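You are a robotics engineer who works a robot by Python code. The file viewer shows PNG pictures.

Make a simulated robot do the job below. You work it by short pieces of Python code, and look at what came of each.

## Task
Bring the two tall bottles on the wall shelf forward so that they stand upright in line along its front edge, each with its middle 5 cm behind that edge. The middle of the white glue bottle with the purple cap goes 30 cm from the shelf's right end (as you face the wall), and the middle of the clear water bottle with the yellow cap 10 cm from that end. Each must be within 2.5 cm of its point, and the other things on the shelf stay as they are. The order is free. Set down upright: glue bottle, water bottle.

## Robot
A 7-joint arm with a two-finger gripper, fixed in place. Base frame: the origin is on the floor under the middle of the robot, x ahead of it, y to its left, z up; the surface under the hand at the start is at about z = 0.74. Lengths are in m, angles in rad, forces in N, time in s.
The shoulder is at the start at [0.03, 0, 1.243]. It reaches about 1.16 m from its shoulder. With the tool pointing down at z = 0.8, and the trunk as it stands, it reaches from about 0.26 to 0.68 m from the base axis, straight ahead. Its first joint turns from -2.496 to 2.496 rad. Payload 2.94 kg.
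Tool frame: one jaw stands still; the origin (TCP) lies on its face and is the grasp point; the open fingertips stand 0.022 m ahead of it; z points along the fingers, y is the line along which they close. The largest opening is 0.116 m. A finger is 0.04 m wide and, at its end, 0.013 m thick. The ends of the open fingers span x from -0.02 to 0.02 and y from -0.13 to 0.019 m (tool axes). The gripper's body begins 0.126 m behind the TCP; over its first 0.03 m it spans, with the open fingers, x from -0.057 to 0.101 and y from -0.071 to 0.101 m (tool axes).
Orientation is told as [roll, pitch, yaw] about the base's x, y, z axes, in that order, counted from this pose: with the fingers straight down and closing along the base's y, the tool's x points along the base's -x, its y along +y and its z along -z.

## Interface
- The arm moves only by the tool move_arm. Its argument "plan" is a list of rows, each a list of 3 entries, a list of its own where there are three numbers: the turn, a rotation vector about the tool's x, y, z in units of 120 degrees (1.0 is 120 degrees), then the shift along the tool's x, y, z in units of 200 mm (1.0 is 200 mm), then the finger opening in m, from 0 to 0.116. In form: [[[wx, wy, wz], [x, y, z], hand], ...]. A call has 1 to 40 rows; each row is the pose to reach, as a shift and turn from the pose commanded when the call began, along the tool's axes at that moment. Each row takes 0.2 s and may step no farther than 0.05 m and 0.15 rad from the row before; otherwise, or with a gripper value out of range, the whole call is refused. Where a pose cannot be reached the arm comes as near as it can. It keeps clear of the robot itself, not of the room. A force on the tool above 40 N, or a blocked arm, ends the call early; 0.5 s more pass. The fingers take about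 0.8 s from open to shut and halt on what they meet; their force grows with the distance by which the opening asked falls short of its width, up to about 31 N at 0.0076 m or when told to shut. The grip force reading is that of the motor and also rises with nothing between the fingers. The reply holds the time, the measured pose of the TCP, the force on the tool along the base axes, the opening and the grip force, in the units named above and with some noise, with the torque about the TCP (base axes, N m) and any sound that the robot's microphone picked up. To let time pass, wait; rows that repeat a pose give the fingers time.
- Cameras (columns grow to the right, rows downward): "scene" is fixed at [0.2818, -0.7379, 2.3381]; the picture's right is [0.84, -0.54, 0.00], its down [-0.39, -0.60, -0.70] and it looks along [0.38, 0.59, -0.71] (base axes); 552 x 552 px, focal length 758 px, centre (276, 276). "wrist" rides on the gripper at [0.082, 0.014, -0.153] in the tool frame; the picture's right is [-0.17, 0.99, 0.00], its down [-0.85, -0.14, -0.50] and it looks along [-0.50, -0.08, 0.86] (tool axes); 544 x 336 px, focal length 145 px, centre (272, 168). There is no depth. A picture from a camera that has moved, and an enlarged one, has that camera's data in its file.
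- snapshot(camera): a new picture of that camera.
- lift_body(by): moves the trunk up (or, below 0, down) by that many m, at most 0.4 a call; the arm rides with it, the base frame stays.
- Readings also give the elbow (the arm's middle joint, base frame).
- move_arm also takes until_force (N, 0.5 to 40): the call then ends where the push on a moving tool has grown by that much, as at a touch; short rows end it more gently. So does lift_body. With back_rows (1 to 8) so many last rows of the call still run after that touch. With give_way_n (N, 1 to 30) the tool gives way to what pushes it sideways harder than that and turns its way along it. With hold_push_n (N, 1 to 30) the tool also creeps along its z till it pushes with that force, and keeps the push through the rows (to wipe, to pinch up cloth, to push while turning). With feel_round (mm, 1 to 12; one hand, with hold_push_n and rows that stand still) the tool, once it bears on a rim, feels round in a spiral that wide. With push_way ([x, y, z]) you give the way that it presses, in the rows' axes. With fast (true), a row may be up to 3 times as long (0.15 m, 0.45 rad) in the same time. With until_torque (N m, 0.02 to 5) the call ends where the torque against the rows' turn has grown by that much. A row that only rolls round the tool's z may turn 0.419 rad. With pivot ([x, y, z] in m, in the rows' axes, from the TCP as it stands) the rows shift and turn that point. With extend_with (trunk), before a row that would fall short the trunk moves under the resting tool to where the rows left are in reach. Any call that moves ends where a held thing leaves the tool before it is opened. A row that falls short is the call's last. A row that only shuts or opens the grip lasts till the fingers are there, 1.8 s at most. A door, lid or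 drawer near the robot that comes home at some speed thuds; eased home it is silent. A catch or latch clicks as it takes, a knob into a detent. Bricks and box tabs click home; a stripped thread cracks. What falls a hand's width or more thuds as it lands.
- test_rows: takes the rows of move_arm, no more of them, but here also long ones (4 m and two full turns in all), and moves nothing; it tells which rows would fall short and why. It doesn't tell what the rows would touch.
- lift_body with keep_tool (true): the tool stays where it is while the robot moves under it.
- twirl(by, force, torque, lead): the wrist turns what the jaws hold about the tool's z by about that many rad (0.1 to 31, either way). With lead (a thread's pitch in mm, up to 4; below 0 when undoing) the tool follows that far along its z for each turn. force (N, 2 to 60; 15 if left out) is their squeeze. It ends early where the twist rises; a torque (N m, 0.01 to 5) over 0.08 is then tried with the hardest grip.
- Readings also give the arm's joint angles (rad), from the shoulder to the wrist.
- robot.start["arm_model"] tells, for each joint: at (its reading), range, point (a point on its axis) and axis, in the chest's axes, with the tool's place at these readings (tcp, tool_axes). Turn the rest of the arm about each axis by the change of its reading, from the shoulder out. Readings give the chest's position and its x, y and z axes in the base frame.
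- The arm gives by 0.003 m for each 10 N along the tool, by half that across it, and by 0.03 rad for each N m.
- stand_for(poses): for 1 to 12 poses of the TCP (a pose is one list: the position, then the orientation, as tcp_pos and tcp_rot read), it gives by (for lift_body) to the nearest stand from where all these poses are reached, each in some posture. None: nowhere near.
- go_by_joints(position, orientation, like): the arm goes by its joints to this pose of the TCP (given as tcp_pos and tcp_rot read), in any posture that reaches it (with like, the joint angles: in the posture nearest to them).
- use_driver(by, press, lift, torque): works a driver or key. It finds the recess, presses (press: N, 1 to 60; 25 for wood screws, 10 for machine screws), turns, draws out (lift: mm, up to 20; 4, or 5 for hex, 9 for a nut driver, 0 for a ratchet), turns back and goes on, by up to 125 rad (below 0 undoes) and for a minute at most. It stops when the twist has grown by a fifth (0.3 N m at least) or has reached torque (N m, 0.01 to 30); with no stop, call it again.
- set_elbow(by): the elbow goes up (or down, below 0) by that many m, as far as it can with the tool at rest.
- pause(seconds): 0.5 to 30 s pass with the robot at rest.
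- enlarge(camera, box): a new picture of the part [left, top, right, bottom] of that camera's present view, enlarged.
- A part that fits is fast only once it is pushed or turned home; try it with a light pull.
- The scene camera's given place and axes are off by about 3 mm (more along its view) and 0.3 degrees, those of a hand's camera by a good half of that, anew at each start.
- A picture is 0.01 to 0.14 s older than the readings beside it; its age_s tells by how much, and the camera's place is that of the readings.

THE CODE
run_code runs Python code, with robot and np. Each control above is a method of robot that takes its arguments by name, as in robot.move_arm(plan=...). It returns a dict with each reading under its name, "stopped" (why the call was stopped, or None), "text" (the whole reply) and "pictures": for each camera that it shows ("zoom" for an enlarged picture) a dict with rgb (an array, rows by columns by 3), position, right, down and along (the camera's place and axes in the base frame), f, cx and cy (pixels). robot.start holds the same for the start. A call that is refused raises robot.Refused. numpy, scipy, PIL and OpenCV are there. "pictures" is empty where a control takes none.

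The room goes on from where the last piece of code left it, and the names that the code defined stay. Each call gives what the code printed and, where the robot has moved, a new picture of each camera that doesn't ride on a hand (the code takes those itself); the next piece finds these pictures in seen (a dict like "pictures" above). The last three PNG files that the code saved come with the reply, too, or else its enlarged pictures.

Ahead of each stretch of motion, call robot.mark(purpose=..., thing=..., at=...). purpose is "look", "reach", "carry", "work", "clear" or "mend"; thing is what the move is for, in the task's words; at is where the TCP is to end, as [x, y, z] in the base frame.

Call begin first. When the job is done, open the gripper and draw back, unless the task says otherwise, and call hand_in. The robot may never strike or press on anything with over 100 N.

Request:
begin()

```text
The code runs in /workdir/runs/start0.
t: 0.0
tcp_pos: [0.3397, 0.2459, 1.5469]
tcp_rot: [-0.002, 0.001, 0.001]
force: [-0.2, -0.7, -0.4]
torque: [0.02, 0.0, -0.01]
finger_gap: 0.1158
grip_force: 0.1
joint angles: [-0.586, 0.056, -0.04, 0.241, 0.087, 0.67, 0.637]
elbow: [0.1581, 0.1145, 1.8232]
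trunk travel left (down, up): [-0.422, 0.068]
chest position: [0.0012, 0.0007, 1.3262]
chest axes: [[1.0, -0.0002, -0.001], [0.0002, 1.0, -0.0008], [0.001, 0.0008, 1.0]]
at 0 s; pictures: scene
```

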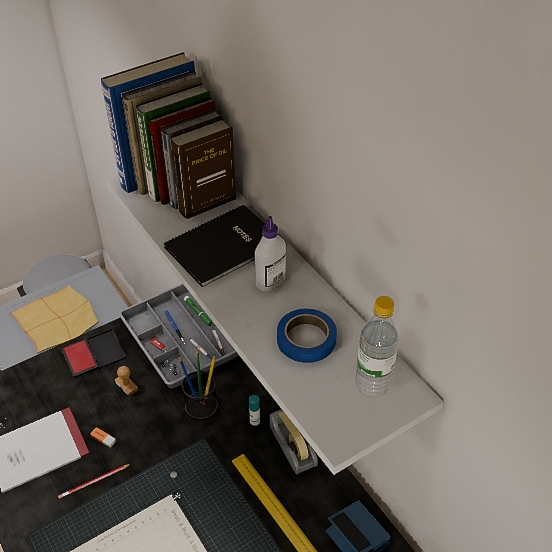

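```python
from PIL import Image
s=robot.start
for k,v in s.items():
    if k!='pictures': print(k,v)
for k,p in s['pictures'].items():
    print(k,{a:b for a,b in p.items() if a!='rgb'})
w=robot.snapshot(camera='wrist')
p=w['pictures']['wrist']; print({a:b for a,b in p.items() if a!='rgb'})
Image.fromarray(p['rgb']).resize((1088,672),Image.LANCZOS).save('w0.png')
W0=p
S0=s['pictures']['scene']
Image.fromarray(S0['rgb']).resize((1104,1104),Image.LANCZOS).save('s0.png')
```

```text
stopped None
text t: 0.0
tcp_pos: [0.3397, 0.2459, 1.5469]
tcp_rot: [-0.002, 0.001, 0.001]
force: [-0.2, -0.7, -0.4]
torque: [0.02, 0.0, -0.01]
finger_gap: 0.1158
grip_force: 0.1
joint angles: [-0.586, 0.056, -0.04, 0.241, 0.087, 0.67, 0.637]
elbow: [0.1581, 0.1145, 1.8232]
trunk travel left (down, up): [-0.422, 0.068]
chest position: [0.0012, 0.0007, 1.3262]
chest axes: [[1.0, -0.0002, -0.001], [0.0002, 1.0, -0.0008], [0.001, 0.0008, 1.0]]
t 0.0
tcp_pos [0.3397, 0.2459, 1.5469]
tcp_rot [-0.002, 0.001, 0.001]
force [-0.2, -0.7, -0.4]
torque [0.02, 0.0, -0.01]
finger_gap 0.1158
grip_force 0.1
joint angles [-0.586, 0.056, -0.04, 0.241, 0.087, 0.67, 0.637]
elbow [0.1581, 0.1145, 1.8232]
trunk travel left (down, up) [-0.422, 0.068]
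chest position [0.0012, 0.0007, 1.3262]
chest axes [[1.0, -0.0002, -0.001], [0.0002, 1.0, -0.0008], [0.001, 0.0008, 1.0]]
arm_model {'at': [-0.58678, 0.05603, -0.04032, 0.24033, 0.08762, 0.67021, 0.63739], 'range': [[-2.46091, 2.46091], [-0.41888, 0.64577], [-0.62832, 0.62832], [-0.29671, 0.64577], [-2.86234, 2.86234], [-0.68068, 0.68068], [-3.00197, 3.00197]], 'point': [[0.0288, -0.001, -0.084], [0.0381, 0.0052, 0.1369], [0.0554, 0.02, 0.2713], [0.1546, 0.1097, 0.4977], [0.2041, 0.1464, 0.5268], [0.3358, 0.2439, 0.4838], [0.3358, 0.244, 0.4238]], 'axis': [[0.001, 0.0008, -1.0], [-1.6609, 2.4983, 0.0003], [1.6424, 1.0919, -0.332], [-2.2519, 3.2907, -0.3172], [0.7268, 0.5385, 0.4263], [-1.7858, 2.4106, -0.0002], [0.0005, 0.0003, -1.0]], 'slides': [False, False, False, False, False, False, False], 'tcp': [0.3359, 0.244, 0.2208], 'tool_axes': [[-1.0, -0.0002, -0.0005], [-0.0002, 1.0, 0.0003], [0.0005, 0.0003, -1.0]]}
scene {'position': array([ 0.2818, -0.7379,  2.3381]), 'right': array([ 0.8385, -0.5449,  0.    ]), 'down': array([-0.3876, -0.5964, -0.7029]), 'along': array([ 0.383 ,  0.5894, -0.7113]), 'f': 758.3, 'cx': 276.0, 'cy': 276.0, 'age_s': 0.036}
wrist {'position': array([0.2565, 0.2603, 1.6981]), 'right': array([ 0.1649,  0.9863, -0.003 ]), 'down': array([ 0.8535, -0.1412,  0.5015]), 'along': array([ 0.4941, -0.0853, -0.8652]), 'f': 145.1, 'cx': 272.0, 'cy': 168.0, 'age_s': 0.042}
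{'position': array([0.2565, 0.2603, 1.6981]), 'right': array([ 0.1649,  0.9863, -0.003 ]), 'down': array([ 0.8535, -0.1412,  0.5015]), 'along': array([ 0.4941, -0.0853, -0.8652]), 'f': 145.1, 'cx': 272.0, 'cy': 168.0, 'age_s': 0.042}
at 0 s; pictures: w0.png, s0.png
```

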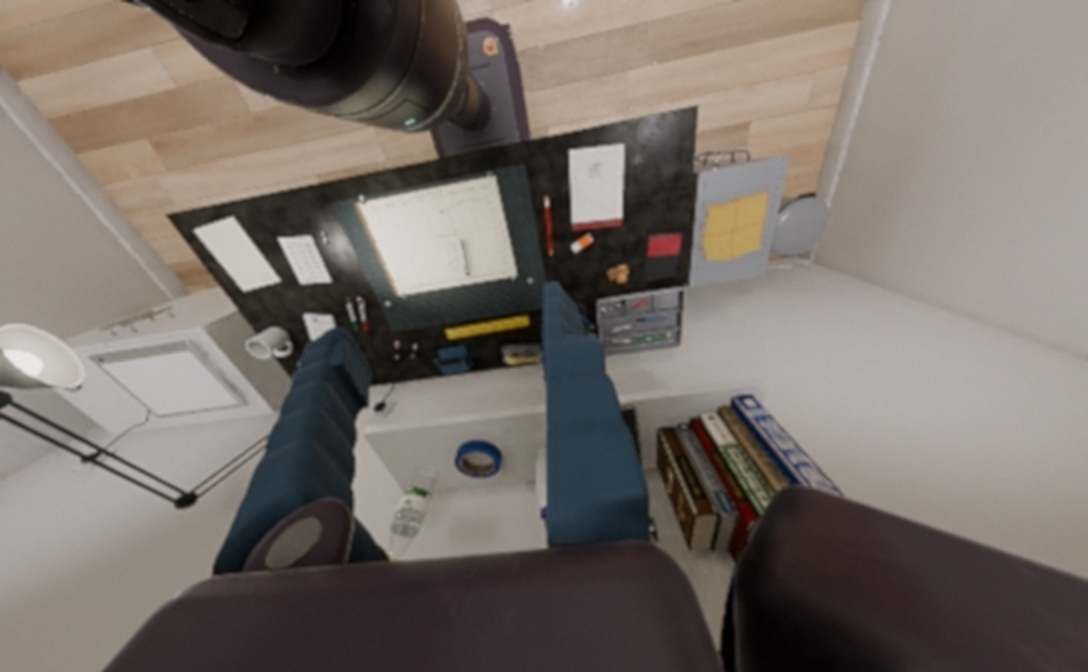

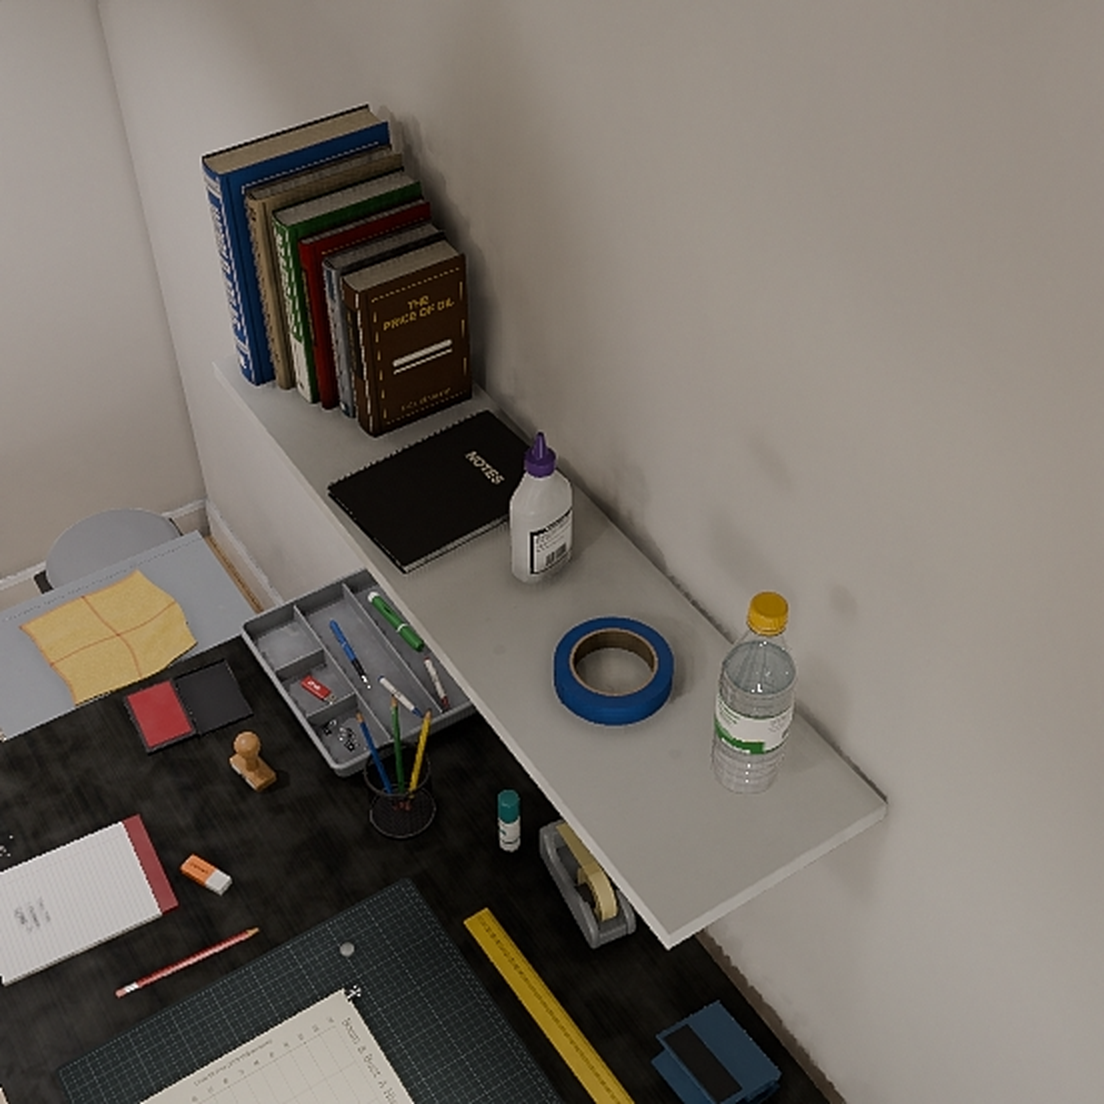

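```python
def zoom(cam,box,name):
    r=robot.enlarge(camera=cam,box=box); p=r['pictures']['zoom']
    Image.fromarray(p['rgb']).save(name)
    print(name,p['rgb'].shape,{a:b for a,b in p.items() if a!='rgb'})
    return p
Z1=zoom('scene',[300,280,460,490],'z1.png')
Z2=zoom('scene',[225,205,345,375],'z2.png')
Z3=zoom('wrist',[165,190,285,290],'z3.png')
```

```text
z1.png (552, 552, 3) {'position': array([ 0.2818, -0.7379,  2.3381]), 'right': array([ 0.8385, -0.5449,  0.    ]), 'down': array([-0.3876, -0.5964, -0.7029]), 'along': array([ 0.383 ,  0.5894, -0.7113]), 'f': 1993.3, 'cx': 2.6, 'cy': -10.5, 'age_s': 0.036}
z2.png (552, 552, 3) {'position': array([ 0.2818, -0.7379,  2.3381]), 'right': array([ 0.8385, -0.5449,  0.    ]), 'down': array([-0.3876, -0.5964, -0.7029]), 'along': array([ 0.383 ,  0.5894, -0.7113]), 'f': 2462.3, 'cx': 246.8, 'cy': 230.5, 'age_s': 0.036}
z3.png (336, 544, 3) {'position': array([0.2565, 0.2603, 1.6981]), 'right': array([ 0.1649,  0.9863, -0.003 ]), 'down': array([ 0.8535, -0.1412,  0.5015]), 'along': array([ 0.4941, -0.0853, -0.8652]), 'f': 487.5, 'cx': 429.9, 'cy': -73.9, 'age_s': 0.042}
at 0 s; pictures: z1.png, z2.png, z3.png
```

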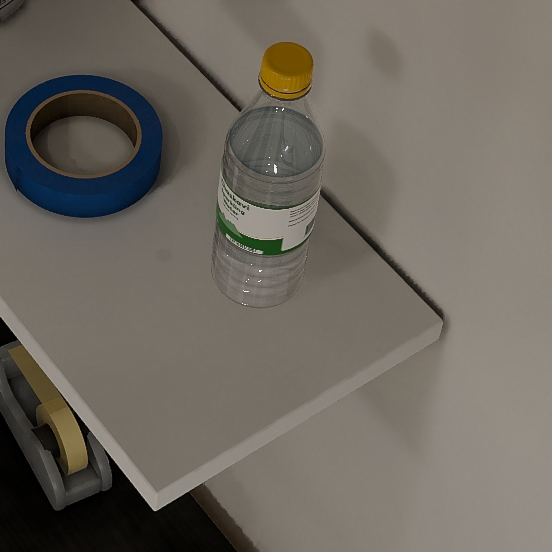

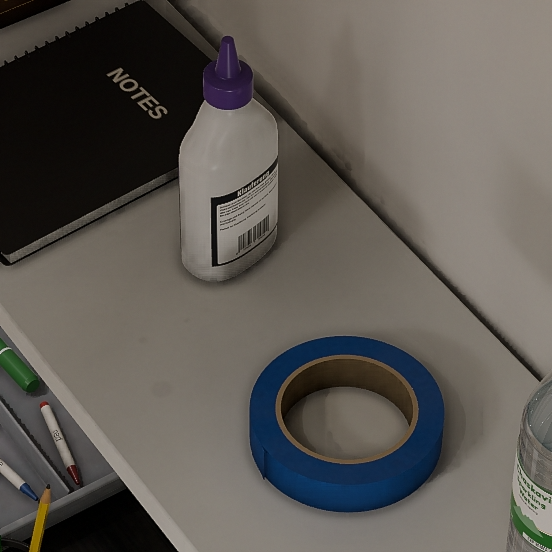

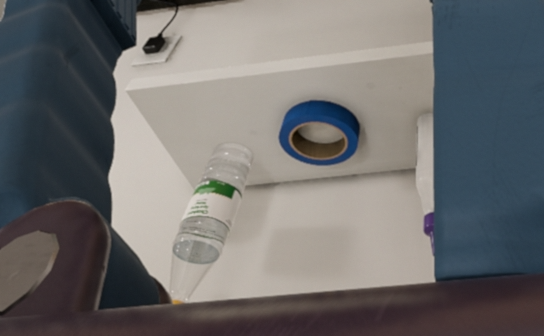

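```python
def ray(p,u,v):
    d=np.array(p['along'])+np.array(p['right'])*(u-p['cx'])/p['f']+np.array(p['down'])*(v-p['cy'])/p['f']
    return np.array(p['position']),d/np.linalg.norm(d)
def tri(*obs):
    A=np.zeros((3,3));b=np.zeros(3);rs=[ray(*o) for o in obs]
    for o,d in rs:
        M=np.eye(3)-np.outer(d,d);A+=M;b+=M@o
    x=np.linalg.solve(A,b)
    return x.round(4),[round(float(np.linalg.norm(np.cross(x-o,d))),4) for o,d in rs]
def onz(p,u,v,z):
    o,d=ray(p,u,v);return o+d*(z-o[2])/d[2]
def proj(p,X):
    X=np.array(X)-p['position'];z=X@p['along']
    return np.stack([p['cx']+p['f']*(X@p['right'])/z,p['cy']+p['f']*(X@p['down'])/z],-1)
print('corner',tri((Z1,157,492),(Z3,127,91)))
print('corner low',tri((Z1,155,511),(Z3,134,80)))
print('tape',tri((Z2,346,409),(Z3,318,140)))
Z4=zoom('scene',[305,430,365,490],'z1.png')
Z5=zoom('wrist',[172,202,222,237],'z2.png')
Z6=zoom('wrist',[310,180,400,240],'z3.png')
```

```text
corner (array([ 0.7174, -0.2435,  1.2297]), [0.0013, 0.0013])
corner low (array([ 0.7169, -0.2445,  1.2097]), [0.0006, 0.0006])
tape (array([0.8309, 0.004 , 1.2558]), [0.0029, 0.0029])
z1.png (552, 552, 3) {'position': array([ 0.2818, -0.7379,  2.3381]), 'right': array([ 0.8385, -0.5449,  0.    ]), 'down': array([-0.3876, -0.5964, -0.7029]), 'along': array([ 0.383 ,  0.5894, -0.7113]), 'f': 6976.4, 'cx': -266.8, 'cy': -1416.8, 'age_s': 0.036}
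z2.png (336, 544, 3) {'position': array([0.2565, 0.2603, 1.6981]), 'right': array([ 0.1649,  0.9863, -0.003 ]), 'down': array([ 0.8535, -0.1412,  0.5015]), 'along': array([ 0.4941, -0.0853, -0.8652]), 'f': 1392.8, 'cx': 992.0, 'cy': -326.4, 'age_s': 0.042}
z3.png (336, 544, 3) {'position': array([0.2565, 0.2603, 1.6981]), 'right': array([ 0.1649,  0.9863, -0.003 ]), 'down': array([ 0.8535, -0.1412,  0.5015]), 'along': array([ 0.4941, -0.0853, -0.8652]), 'f': 812.5, 'cx': -192.8, 'cy': -67.2, 'age_s': 0.042}
at 0 s; pictures: z1.png, z2.png, z3.png
```

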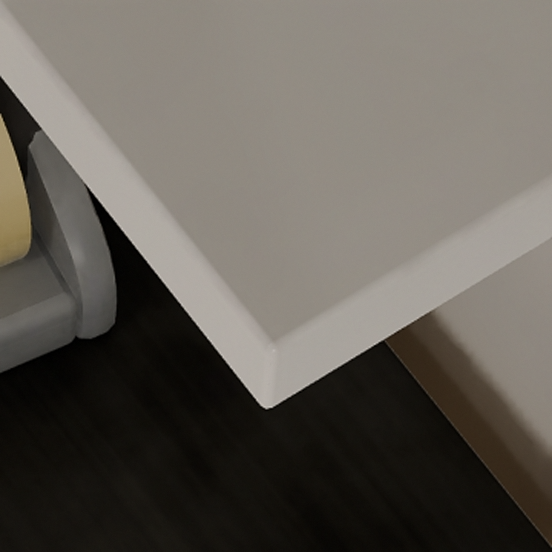

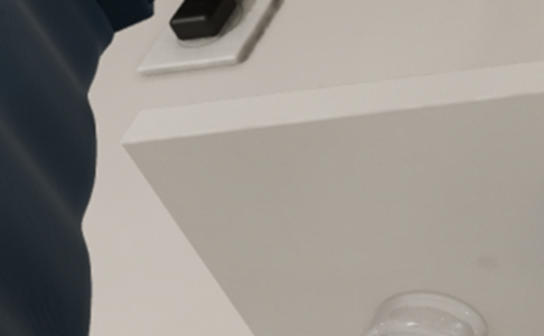

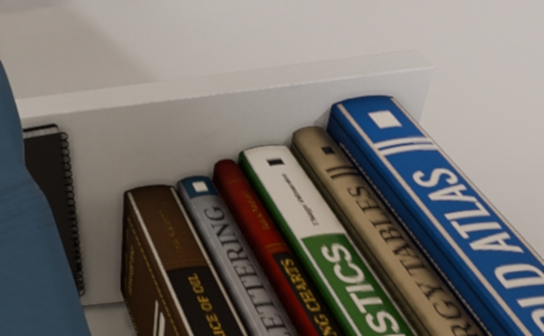

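```python
print('corner',tri((Z4,273,345),(Z5,122,144)))
print('corner low',tri((Z4,268,408),(Z5,140,111)))
Z7=zoom('scene',[95,165,155,225],'z1.png')
Z8=zoom('scene',[228,210,316,298],'z2.png')
Z9=zoom('scene',[322,290,434,402],'z3.png')
```

```text
corner (array([ 0.7162, -0.2446,  1.2307]), [0.0016, 0.0016])
corner low (array([ 0.7153, -0.2458,  1.211 ]), [0.002, 0.002])
z1.png (552, 552, 3) {'position': array([ 0.2818, -0.7379,  2.3381]), 'right': array([ 0.8385, -0.5449,  0.    ]), 'down': array([-0.3876, -0.5964, -0.7029]), 'along': array([ 0.383 ,  0.5894, -0.7113]), 'f': 6976.4, 'cx': 1665.2, 'cy': 1021.2, 'age_s': 0.036}
z2.png (552, 552, 3) {'position': array([ 0.2818, -0.7379,  2.3381]), 'right': array([ 0.8385, -0.5449,  0.    ]), 'down': array([-0.3876, -0.5964, -0.7029]), 'along': array([ 0.383 ,  0.5894, -0.7113]), 'f': 4756.6, 'cx': 301.1, 'cy': 414.0, 'age_s': 0.036}
z3.png (552, 552, 3) {'position': array([ 0.2818, -0.7379,  2.3381]), 'right': array([ 0.8385, -0.5449,  0.    ]), 'down': array([-0.3876, -0.5964, -0.7029]), 'along': array([ 0.383 ,  0.5894, -0.7113]), 'f': 3737.4, 'cx': -226.7, 'cy': -69.0, 'age_s': 0.036}
at 0 s; pictures: z1.png, z2.png, z3.png
```

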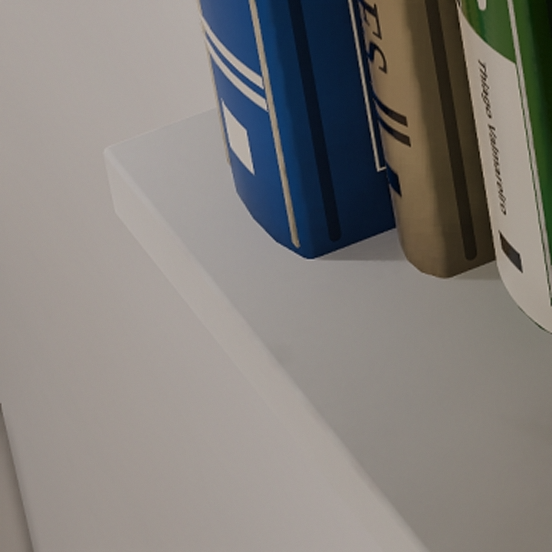

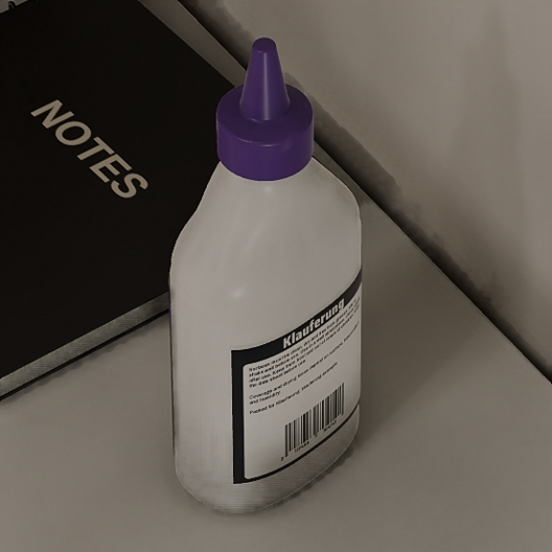

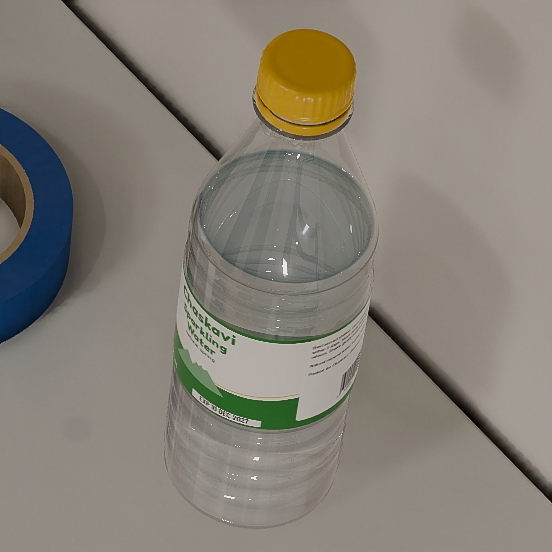

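```python
print('far corner',tri((Z7,104,151),(Z6,434,66)))
zs=1.230
for n,(p,u,v) in dict(fr=(Z4,273,345),fl=(Z7,104,151),br=(Z1,442,320),wb=(Z9,251,462),wfront=(Z9,240,528),wl=(Z9,165,448),wr=(Z9,338,476),
    g1=(Z8,177,478),g2=(Z8,195,500),g3=(Z8,230,514),g4=(Z8,270,505),g5=(Z8,320,478),g6=(Z8,348,452),g7=(Z8,358,425),nb=(Z2,5,265)).items():
    print(n,onz(p,u,v,zs).round(4))
for z in np.arange(1.36,1.47,0.01): print(round(z,2),'wcap',onz(Z9,308,60,z).round(4),'gtip',onz(Z8,264,44,z).round(4))
import cv2
def topview(p,z,x0=0.68,x1=1.02,y0=-0.3,y1=0.3,res=0.0006):
    xs=np.arange(x1,x0,-res);ys=np.arange(y1,y0,-res)
    X,Y=np.meshgrid(xs,ys,indexing='ij');P=np.stack([X,Y,np.full_like(X,z)],-1)
    uv=proj(p,P).astype(np.float32)-0.5
    return cv2.remap(p['rgb'],uv[...,0],uv[...,1],cv2.INTER_CUBIC)
ZA=zoom('scene',[180,205,455,480],'z1.png')
Image.fromarray(topview(ZA,zs)).save('top.png')
ZB=zoom('wrist',[175,226,265,282],'z2.png')
ZC=zoom('wrist',[230,215,320,271],'z3.png')
```

```text
far corner (array([0.712 , 0.6513, 1.2319]), [0.0031, 0.0031])
fr [ 0.7181 -0.2434  1.23  ]
fl [0.7148 0.6582 1.23  ]
br [ 0.9558 -0.2421  1.23  ]
wb [ 0.8762 -0.1436  1.23  ]
wfront [ 0.8547 -0.1646  1.23  ]
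wl [ 0.8537 -0.1215  1.23  ]
wr [ 0.8989 -0.1659  1.23  ]
g1 [0.829  0.1778 1.23  ]
g2 [0.8286 0.1663 1.23  ]
g3 [0.8347 0.1549 1.23  ]
g4 [0.8477 0.1513 1.23  ]
g5 [0.8677 0.1526 1.23  ]
g6 [0.8818 0.1574 1.23  ]
g7 [0.8913 0.1659 1.23  ]
nb [0.7354 0.2371 1.23  ]
1.36 wcap [ 0.9328 -0.0852  1.36  ] gtip [0.8875 0.2155 1.36  ]
1.37 wcap [ 0.9262 -0.0919  1.37  ] gtip [0.8813 0.2058 1.37  ]
1.38 wcap [ 0.9195 -0.0985  1.38  ] gtip [0.8751 0.196  1.38  ]
1.39 wcap [ 0.9128 -0.1052  1.39  ] gtip [0.8689 0.1863 1.39  ]
1.4 wcap [ 0.9062 -0.1119  1.4   ] gtip [0.8627 0.1765 1.4   ]
1.41 wcap [ 0.8995 -0.1186  1.41  ] gtip [0.8565 0.1668 1.41  ]
1.42 wcap [ 0.8929 -0.1252  1.42  ] gtip [0.8503 0.157  1.42  ]
1.43 wcap [ 0.8862 -0.1319  1.43  ] gtip [0.8441 0.1473 1.43  ]
1.44 wcap [ 0.8796 -0.1386  1.44  ] gtip [0.8379 0.1375 1.44  ]
1.45 wcap [ 0.8729 -0.1453  1.45  ] gtip [0.8318 0.1278 1.45  ]
1.46 wcap [ 0.8663 -0.1519  1.46  ] gtip [0.8256 0.118  1.46  ]
z1.png (552, 552, 3) {'position': array([ 0.2818, -0.7379,  2.3381]), 'right': array([ 0.8385, -0.5449,  0.    ]), 'down': array([-0.3876, -0.5964, -0.7029]), 'along': array([ 0.383 ,  0.5894, -0.7113]), 'f': 1522.1, 'cx': 192.7, 'cy': 142.5, 'age_s': 0.036}
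z2.png (336, 544, 3) {'position': array([0.2565, 0.2603, 1.6981]), 'right': array([ 0.1649,  0.9863, -0.003 ]), 'down': array([ 0.8535, -0.1412,  0.5015]), 'along': array([ 0.4941, -0.0853, -0.8652]), 'f': 870.5, 'cx': 584.0, 'cy': -348.0, 'age_s': 0.042}
z3.png (336, 544, 3) {'position': array([0.2565, 0.2603, 1.6981]), 'right': array([ 0.1649,  0.9863, -0.003 ]), 'down': array([ 0.8535, -0.1412,  0.5015]), 'along': array([ 0.4941, -0.0853, -0.8652]), 'f': 870.5, 'cx': 254.0, 'cy': -282.0, 'age_s': 0.042}
at 0 s; pictures: top.png, z2.png, z3.png
```

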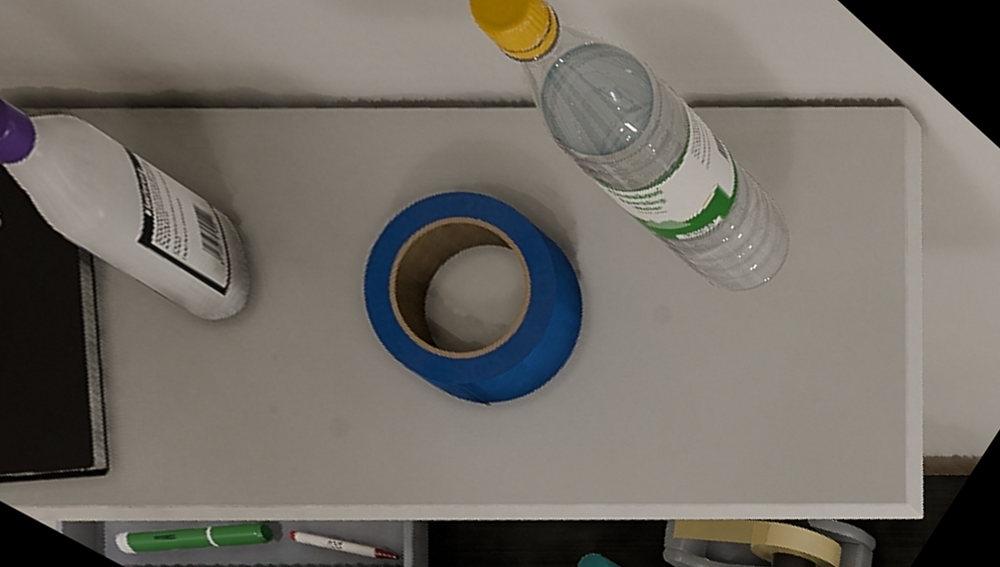

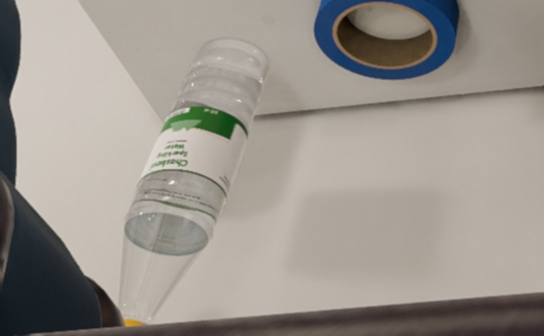

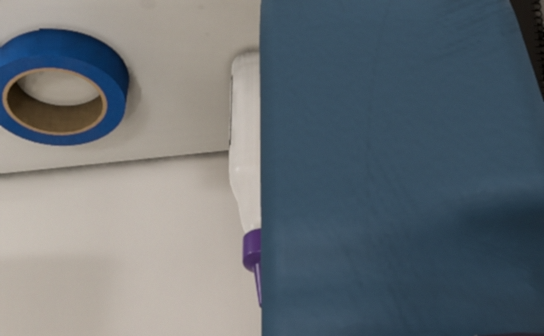

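```python
from scipy.spatial.transform import Rotation as Rot, Slerp
from scipy.optimize import least_squares
print('glue tip',tri((Z8,264,44),(ZC,262,305)))
R0=np.diag([-1.,1,-1])
def Rof(rpy): return Rot.from_euler('xyz',rpy).as_matrix()@R0
def rpy_of(R): return Rot.from_matrix(R@R0.T).as_euler('xyz')
def Rside(down_deg,yaw_deg): return Rof([0,-np.radians(90-down_deg),np.radians(yaw_deg)])
am=robot.start['arm_model']
chest=np.array(robot.start['chest position'])
def fk(q,ch=chest,all_=False):
    R=np.eye(3);t=np.zeros(3);pts=[]
    for i in range(7):
        a=np.array(am['axis'][i]);p=np.array(am['point'][i])
        pts.append(R@p+t+ch)
        Ri=Rot.from_rotvec(a*(q[i]-am['at'][i])).as_matrix()
        t=R@(p-Ri@p)+t;R=R@Ri
    P=R@np.array(am['tcp'])+t+ch; RR=R@np.array(am['tool_axes']).T
    return (P,RR,np.array(pts)) if all_ else (P,RR)
rg=np.array(am['range'])
def ik(P,R,q0,ch=chest):
    def f(q):
        p,r=fk(q,ch);return np.r_[p-P,0.3*Rot.from_matrix(r@R.T).as_rotvec(),0.002*(q-q0)]
    s=least_squares(f,np.clip(q0,rg[:,0]+1e-3,rg[:,1]-1e-3),bounds=(rg[:,0],rg[:,1]))
    return s.x,np.linalg.norm(s.fun[:6])
q0=np.array(am['at'])
for n,P,yaws in [('glue',[0.86,0.193,1.305],[5,12]),('glueput',[0.75,0.08,1.305],[10,30,45]),('water',[0.876,-0.112,1.335],[0,-8]),('waterput',[0.7665,-0.112,1.335],[0,-8])]:
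    for dn in (10,20,30,40):
        for yw in yaws:
            R=Rside(dn,yw);q,e=ik(np.array(P),R,q0)
            r=robot.stand_for(poses=[list(P)+list(rpy_of(R))])
            print(n,dn,yw,q.round(2),round(e,4),r['text'][:100])
```

```text
glue tip (array([0.8557, 0.1662, 1.4064]), [0.0033, 0.0033])
glue 10 5 [-0.73  0.49  0.26 -0.03 -0.36  0.13  0.3 ] 0.0 by: 0.0
glue 10 12 [-0.41  0.44  0.09  0.08 -0.31  0.04  0.27] 0.0 by: 0.0
glue 20 5 [-0.56  0.44  0.15  0.02 -0.4   0.18  0.34] 0.0 by: 0.0
glue 20 12 [-0.18  0.42 -0.06  0.07 -0.19  0.13  0.24] 0.0 by: 0.0
glue 30 5 [-0.33  0.44  0.01 -0.03 -0.25  0.31  0.27] 0.0 by: 0.0
glue 30 12 [-0.2   0.43 -0.02  0.   -0.04  0.27  0.06] 0.0 by: 0.0
glue 40 5 [-0.25  0.44 -0.03 -0.06 -0.17  0.4   0.21] 0.0202 by: 0.0
glue 40 12 [-0.22  0.44 -0.01 -0.07 -0.02  0.39  0.03] 0.0177 by: 0.0
glueput 10 10 [-0.18  0.36  0.07  0.31 -0.19 -0.19  0.08] 0.0 by: 0.0
glueput 10 30 [ 0.03  0.38 -0.07  0.29 -0.71 -0.23  0.57] 0.0 by: 0.0
glueput 10 45 [ 0.15  0.41 -0.11  0.24 -1.1  -0.28  0.86] 0.0 by: 0.0
glueput 20 10 [-0.12  0.33  0.01  0.3  -0.2  -0.1   0.16] 0.0 by: 0.0
glueput 20 30 [ 0.03  0.35 -0.1   0.3  -0.86 -0.17  0.75] 0.0 by: 0.0
glueput 20 45 [-0.57  0.4   0.63  0.06  0.89  0.46 -1.62] 0.0002 by: 0.0
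glueput 30 10 [-0.2   0.31  0.02  0.29 -0.47  0.    0.44] 0.0 by: 0.0
glueput 30 30 [-0.59  0.28  0.63  0.15  0.38  0.28 -1.45] 0.0001 by: 0.0
glueput 30 45 [ 0.11  0.56  0.13 -0.25  0.95  0.57 -0.62] 0.0 by: 0.0
glueput 40 10 [-0.36  0.29  0.24  0.23 -0.13  0.15 -0.25] 0.0001 by: 0.0
glueput 40 30 [-0.52  0.29  0.5   0.13  0.17  0.32 -1.08] 0.0001 by: 0.0
glueput 40 45 [ 0.03  0.53  0.15 -0.23  0.8   0.62 -0.62] 0.0 by: 0.0
water 10 0 [ 0.23  0.43 -0.13  0.11 -0.88  0.    0.95] 0.0002 by: 0.0
water 10 -8 [-0.01  0.42  0.06  0.09 -0.37  0.04  0.33] 0.0 by: 0.0
water 20 0 [ 0.59  0.43 -0.25 -0.    0.25  0.21 -0.11] 0.0001 by: 0.0
water 20 -8 [ 0.17  0.4  -0.03  0.08 -0.07  0.14  0.1 ] 0.0 by: 0.0
water 30 0 [ 0.1   0.46  0.08 -0.09  0.23  0.37 -0.26] 0.0 by: 0.0
water 30 -8 [-0.08  0.44  0.14 -0.07  0.02  0.35 -0.1 ] 0.0 by: 0.0
water 40 0 [ 0.19  0.43  0.01 -0.06  0.16  0.41 -0.18] 0.0216 by: 0.0
water 40 -8 [ 0.15  0.43 -0.01 -0.07 -0.01  0.41  0.01] 0.0194 by: 0.0
waterput 10 0 [ 0.02  0.34  0.12  0.29 -0.47 -0.15  0.27] 0.0 by: 0.0
waterput 10 -8 [-0.09  0.33  0.21  0.28 -0.24 -0.13 -0.03] 0.0 by: 0.0
waterput 20 0 [ 0.05  0.32  0.06  0.29 -0.59 -0.07  0.46] 0.0 by: 0.0
waterput 20 -8 [ 0.    0.31  0.13  0.28 -0.15 -0.04 -0.03] 0.0 by: 0.0
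waterput 30 0 [-0.43  0.25  0.58  0.15  0.01  0.18 -0.91] 0.0001 by: 0.0
waterput 30 -8 [-0.1   0.29  0.17  0.25 -0.43  0.07  0.23] 0.0001 by: 0.0
waterput 40 0 [-0.17  0.28  0.33  0.17 -0.04  0.23 -0.51] 0.0001 by: 0.0
waterput 40 -8 [-0.1   0.28  0.2   0.2  -0.21  0.2  -0.06] 0.0 by: 0.0
at 0 s; pictures: scene
```

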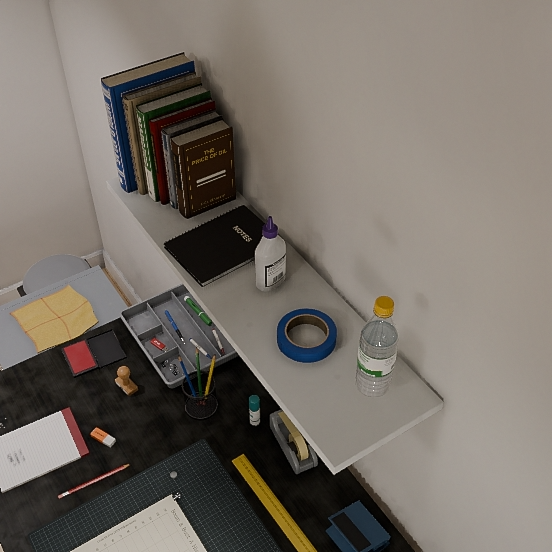

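```python
ZD=zoom('scene',[248,250,294,296],'z1.png')
ZE=zoom('scene',[270,300,342,372],'z2.png')
ZF=zoom('scene',[348,350,402,404],'z3.png')
```

```text
z1.png (552, 552, 3) {'position': array([ 0.2818, -0.7379,  2.3381]), 'right': array([ 0.8385, -0.5449,  0.    ]), 'down': array([-0.3876, -0.5964, -0.7029]), 'along': array([ 0.383 ,  0.5894, -0.7113]), 'f': 9099.6, 'cx': 336.0, 'cy': 312.0, 'age_s': 0.036}
z2.png (552, 552, 3) {'position': array([ 0.2818, -0.7379,  2.3381]), 'right': array([ 0.8385, -0.5449,  0.    ]), 'down': array([-0.3876, -0.5964, -0.7029]), 'along': array([ 0.383 ,  0.5894, -0.7113]), 'f': 5813.7, 'cx': 46.0, 'cy': -184.0, 'age_s': 0.036}
z3.png (552, 552, 3) {'position': array([ 0.2818, -0.7379,  2.3381]), 'right': array([ 0.8385, -0.5449,  0.    ]), 'down': array([-0.3876, -0.5964, -0.7029]), 'along': array([ 0.383 ,  0.5894, -0.7113]), 'f': 7751.5, 'cx': -736.0, 'cy': -756.4, 'age_s': 0.036}
at 0 s; pictures: z1.png, z2.png, z3.png
```

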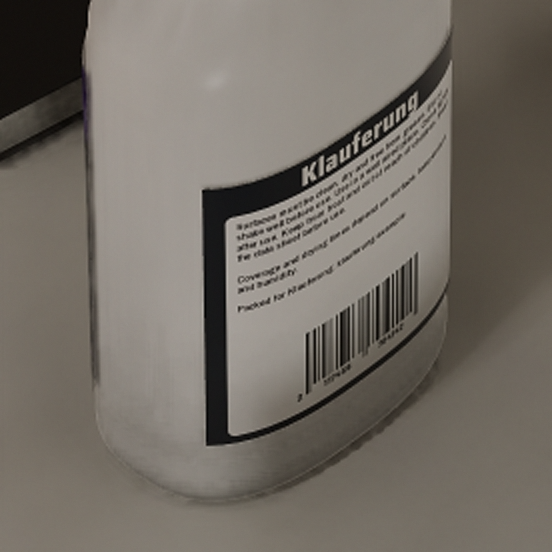

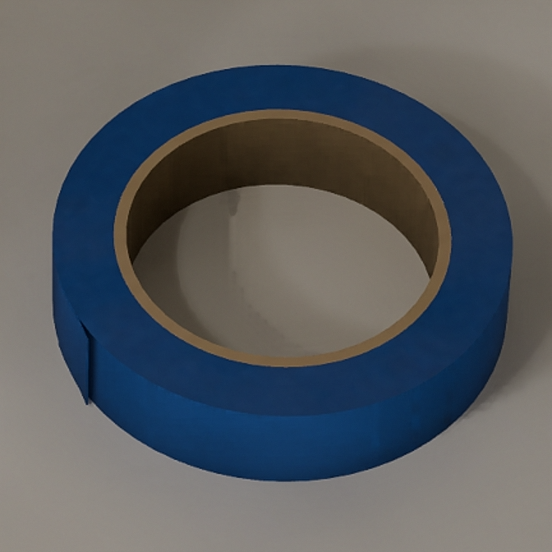

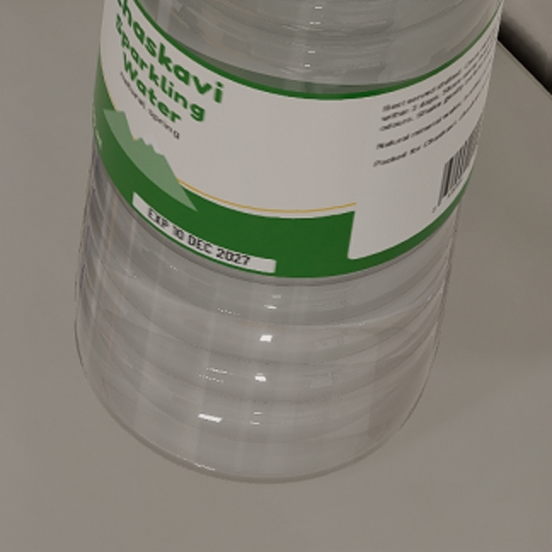

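```python
def circ(P):
    s=least_squares(lambda c:np.hypot(P[:,0]-c[0],P[:,1]-c[1])-c[2],[*P.mean(0)[:2],0.03]);return s.x.round(4),np.abs(s.fun).max().round(4)
def pts(p,L,z): return np.array([onz(p,u,v,z) for u,v in L])
print('tape top',circ(pts(ZE,[(53,240),(283,65),(513,240),(283,416),(100,345)],zs+0.024)))
print('tape base',circ(pts(ZE,[(283,481),(90,405),(150,452),(400,457),(470,400),(500,345)],zs)))
print('water base',circ(pts(ZF,[(77,345),(95,395),(140,445),(200,473),(270,483),(340,466),(395,430),(425,385)],zs+0.004)))
for z in (1.29,1.295,1.30): print('label low',z,circ(pts(ZF,[(95,150),(120,200),(170,248),(230,273),(290,280),(350,273),(410,248),(450,212)],z)))
for z in (1.335,1.34,1.345): print('label up',z,circ(pts(ZF,[(135,0),(180,44),(240,76),(320,91),(400,81),(460,52),(495,15)],z)))
top=[(203,190),(240,186),(280,172),(320,153),(360,128),(400,96),(430,64),(451,30)]
bot=[(207,446),(250,440),(290,424),(330,404),(370,377),(410,343),(445,303)]
base=[(100,430),(120,465),(160,490),(210,500),(260,493),(320,465),(380,420),(425,378)]
def sd(P,c,psi,a,b,n):
    d=P[:,:2]-c;u=d@[np.cos(psi),np.sin(psi)];v=d@[-np.sin(psi),np.cos(psi)]
    k=(np.abs(u/a)**n+np.abs(v/b)**n)**(1/n);return np.hypot(u,v)*(1-1/k)
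def outline(c,psi,a,b,n,z):
    t=np.linspace(0,2*np.pi,400);u=a*np.sign(np.cos(t))*np.abs(np.cos(t))**(2/n);v=b*np.sign(np.sin(t))*np.abs(np.sin(t))**(2/n)
    return np.stack([c[0]+u*np.cos(psi)-v*np.sin(psi),c[1]+u*np.sin(psi)+v*np.cos(psi),np.full_like(t,z)],-1)
for n in (2,2.4,2.8,3.2):
    def f(x):
        ztip,psi,a,b,zt,zb=x;c=onz(Z8,264,44,ztip)[:2]
        r=[sd(pts(ZD,top,zt),c,psi,a,b,n),sd(pts(ZD,bot,zb),c,psi,a,b,n),0.5*sd(pts(ZD,base,zs+0.003),c,psi,a-0.001,b-0.001,n)]
        uv=proj(ZD,outline(c,psi,a,b,n,1.27));i=uv[:,0].argmin();j=uv[:,0].argmax()
        r.append([(uv[i,0]-np.interp(uv[i,1],[70,390],[83,93]))/5800*2,(uv[j,0]-np.interp(uv[j,1],[30,300],[452,448]))/5800*2])
        return np.concatenate(r)
    s=least_squares(f,[1.405,0.1,0.033,0.02,1.31,1.245]);print(n,s.x.round(4),onz(Z8,264,44,s.x[0]).round(4),np.degrees(s.x[1]).round(1),s.fun.std().round(5))
```

```text
tape top (array([0.8354, 0.0078, 0.0564]), np.float64(0.0002))
tape base (array([0.834 , 0.008 , 0.0567]), np.float64(0.0003))
water base (array([ 0.8743, -0.1442,  0.0309]), np.float64(0.0005))
label low 1.29 (array([ 0.8756, -0.1422,  0.0323]), np.float64(0.0004))
label low 1.295 (array([ 0.8728, -0.145 ,  0.0321]), np.float64(0.0004))
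label low 1.3 (array([ 0.87  , -0.1479,  0.0319]), np.float64(0.0004))
label up 1.335 (array([ 0.8806, -0.1377,  0.0339]), np.float64(0.0001))
label up 1.34 (array([ 0.8776, -0.1407,  0.0337]), np.float64(0.0001))
label up 1.345 (array([ 0.8746, -0.1437,  0.0336]), np.float64(0.0001))
2 [1.4052 0.2118 0.0362 0.0223 1.3065 1.2467] [0.8595 0.1714 1.4052] 12.1 0.00053
2.4 [1.4057 0.2039 0.0339 0.0217 1.307  1.2472] [0.8592 0.1709 1.4057] 11.7 0.00026
2.8 [1.4062 0.1972 0.0324 0.0212 1.3074 1.2476] [0.8588 0.1704 1.4062] 11.3 0.00026
3.2 [1.4067 0.1924 0.0312 0.0208 1.3077 1.2479] [0.8586 0.17   1.4067] 11.0 0.00039
at 0 s; pictures: none, as the robot has not moved
```

```python
from scipy.interpolate import BSpline
cmd=dict(P=np.array(robot.start['tcp_pos']),R=Rof([0,0,0]),g=0.116)
def curve(ctrl,n=600):
    ctrl=np.array(ctrl,float);k=min(3,len(ctrl)-1)
    kn=np.r_[[0]*k,np.linspace(0,1,len(ctrl)-k+1),[1]*k]
    C=BSpline(kn,ctrl,k)(np.linspace(0,1,n));s=np.r_[0,np.cumsum(np.linalg.norm(np.diff(C,axis=0),axis=1))]
    return C,s
def path(ctrl,R1,g1,N,rspan=(0,1),gspan=(0,1),start=None):
    st=start or cmd
    C,s=curve([st['P']]+list(ctrl));sl=Slerp([0,1],Rot.from_matrix([st['R'],R1]));out=[]
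    for i in range(1,N+1):
        u=0.5-0.5*np.cos(np.pi*i/N)
        P=np.array([np.interp(u*s[-1],s,C[:,j]) for j in range(3)])
        ur=np.clip((u-rspan[0])/(rspan[1]-rspan[0]),0,1);ug=np.clip((u-gspan[0])/(gspan[1]-gspan[0]),0,1)
        out.append((P,sl(ur).as_matrix(),st['g']+(g1-st['g'])*ug))
    return out
def rows(poses):
    return [[(Rot.from_matrix(cmd['R'].T@R).as_rotvec()/np.radians(120)).tolist(),(cmd['R'].T@(P-cmd['P'])/0.2).tolist(),float(g)] for P,R,g in poses]
def go(poses,**kw):
    r=robot.move_arm(plan=rows(poses),**kw);print(r['text'])
    if r['stopped']: cmd.update(P=np.array(r['tcp_pos']),R=Rof(r['tcp_rot']),g=poses[-1][2])
    else: cmd.update(P=poses[-1][0],R=poses[-1][1],g=poses[-1][2])
    print('cmd',cmd['P'].round(4),rpy_of(cmd['R']).round(3))
    return r
gc=np.array([0.859,0.1707,1.298]);Rg=Rside(26,11.5)
G=gc+Rg[:,1]*0.023
pre=G+Rg[:,1]*0.007-Rg[:,2]*0.085
p1=path([pre-Rg[:,2]*0.15,pre],Rg,0.08,17,rspan=(0,0.92))
print(robot.test_rows(plan=rows(p1))['text'])
Rp=Rside(26,18);Pp=np.array([0.760,0.063,1.298])+Rp[:,1]*0.0215
Rw=Rside(26,-5);Wg=np.array([0.874,-0.144,1.33])+Rw[:,1]*0.034;Wp=Wg+[-0.1075,0,0]
up=np.array([0,0,0.04])
print(robot.test_rows(plan=rows(p1+[(G,Rg,.08),(G+up,Rg,.08),(Pp+up,Rp,.08),(Pp,Rp,.08),(Pp-Rp[:,2]*0.1,Rp,.08),(Wg-Rw[:,2]*0.2,Rw,.1),(Wg,Rw,.1),(Wg+up/2,Rw,.1),(Wp+up/2,Rw,.1),(Wp,Rw,.1),(Wp-Rw[:,2]*0.15,Rw,.1)]))['text'])
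print(pre)
```

```text
every row is in reach
every row is in reach
[0.77815517 0.18486653 1.33526155]
at 0 s; pictures: scene
```

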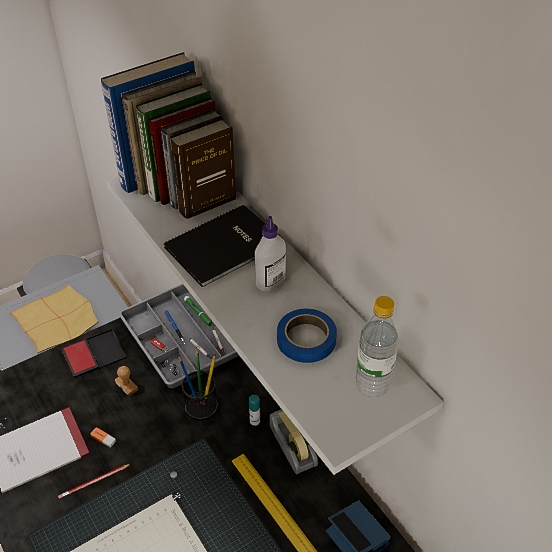

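```python
robot.mark(purpose='reach',thing='white glue bottle with the purple cap',at=G.round(4).tolist())
r=go(p1)
def wsnap(name='w.png'):
    p=robot.snapshot(camera='wrist')['pictures']['wrist']
    Image.fromarray(p['rgb']).resize((1088,672),Image.LANCZOS).save(name);return p
W1=wsnap()
Y1=zoom('wrist',[125,80,385,241],'z1.png')
```

```text
t: 4.3
tcp_pos: [0.7771, 0.1861, 1.3357]
tcp_rot: [-0.001, -1.114, 0.205]
force: [0.9, -0.6, 0.6]
torque: [-0.01, -0.01, 0.0]
finger_gap: 0.0794
grip_force: 0.1
joint angles: [-0.11, 0.19, -0.227, 0.461, -0.063, -0.138, 0.466]
elbow: [0.3468, 0.1283, 1.6279]
joints allow a turn about the tool's z of: [4.363, -4.538]
trunk travel left (down, up): [-0.422, 0.068]
chest position: [0.0029, 0.0002, 1.3285]
chest axes: [[1.0, -0.0001, -0.0018], [0.0, 1.0, -0.0005], [0.0018, 0.0005, 1.0]]
cmd [0.7782 0.1849 1.3353] [-0.    -1.117  0.201]
z1.png (336, 544, 3) {'position': array([0.6043, 0.163 , 1.3288]), 'right': array([-0.1279,  0.9803,  0.1503]), 'down': array([-0.0472, -0.1575,  0.9864]), 'along': array([0.9906, 0.1191, 0.0664]), 'f': 302.8, 'cx': 307.5, 'cy': 183.7, 'age_s': 0.045}
at 4 s; pictures: scene, w.png, z1.png
```

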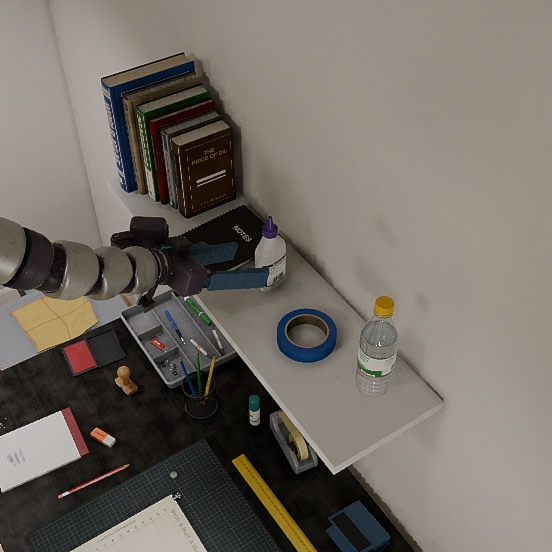

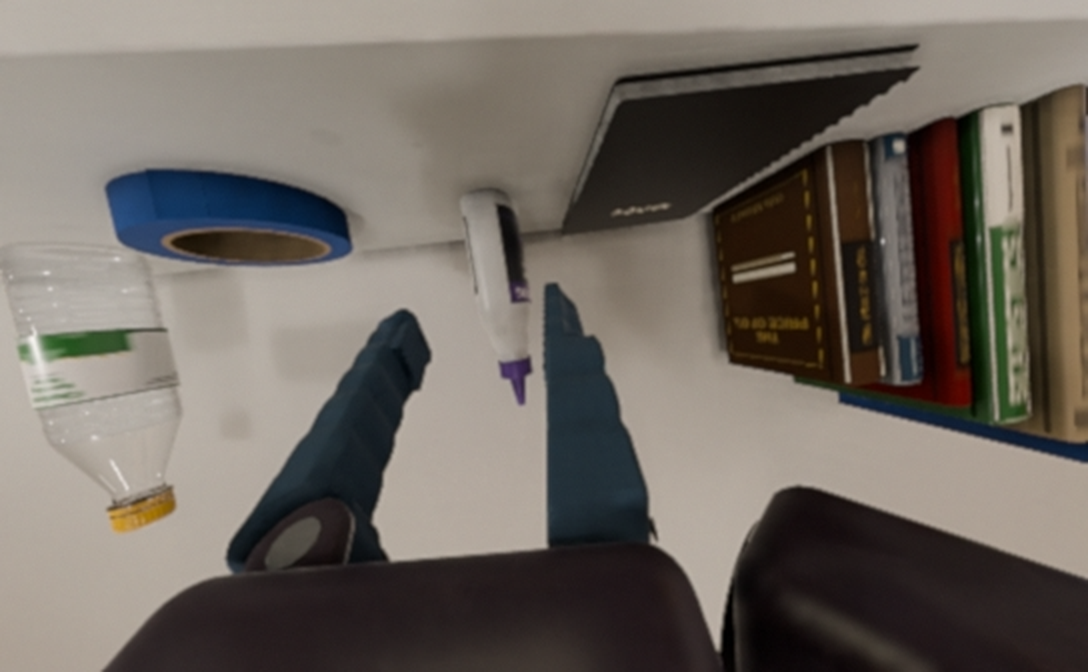

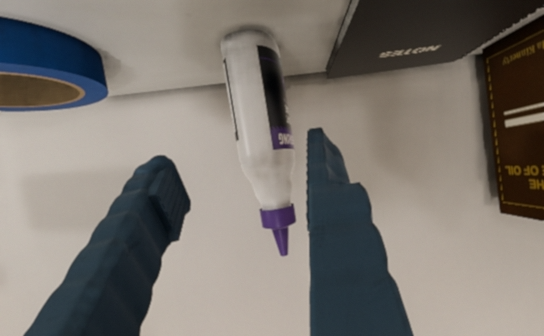

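```python
print('tip',tri((Z8,264,44),(Y1,284,255)))
print('wcap',tri((Z9,308,60),(W1,145/2,521/2)))
def overlay(p,curves,name,k=2):
    im=cv2.resize(p['rgb'],None,fx=k,fy=k,interpolation=cv2.INTER_CUBIC)
    for C in curves: cv2.polylines(im,[np.round((proj(p,C)*k-0.5)*16).astype(np.int32)],False,(255,0,0),1,cv2.LINE_AA,4)
    Image.fromarray(im).save(name)
def gl(c,psi,dz=0): return [outline(c,np.radians(psi),.033,.0215,2.6,z+dz) for z in (1.232,1.307)]+[np.array([[c[0],c[1],1.23+dz],[c[0],c[1],1.406+dz]])]
def wa(c,dz=0): return [outline(c,0,r,r,2,z+dz) for z,r in ((1.234,.031),(1.294,.033),(1.345,.033),(1.447,.015))]
tape=[outline([.8345,.008],0,.0566,.0566,2,z) for z in (1.23,1.254)]
shelf=[np.array([[.716,.4,zs],[.7172,-.244,zs],[.956,-.243,zs],[.955,.4,zs]])]
overlay(W1,gl(gc,11.5)+wa([.874,-.144])+tape+shelf,'w.png')
overlay(Y1,gl(gc,11.5)+tape+shelf,'z1.png')
Y2=zoom('scene',[100,190,300,320],'z2.png')
```

```text
tip (array([0.859 , 0.1671, 1.405 ]), [0.0034, 0.0034])
wcap (array([ 0.8724, -0.1465,  1.4459]), [0.0037, 0.0037])
z2.png (552, 552, 3) {'position': array([ 0.2818, -0.7379,  2.3381]), 'right': array([ 0.8385, -0.5449,  0.    ]), 'down': array([-0.3876, -0.5964, -0.7029]), 'along': array([ 0.383 ,  0.5894, -0.7113]), 'f': 2092.9, 'cx': 485.8, 'cy': 334.0, 'age_s': 0.04}
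at 4 s; pictures: w.png, z1.png, z2.png
```

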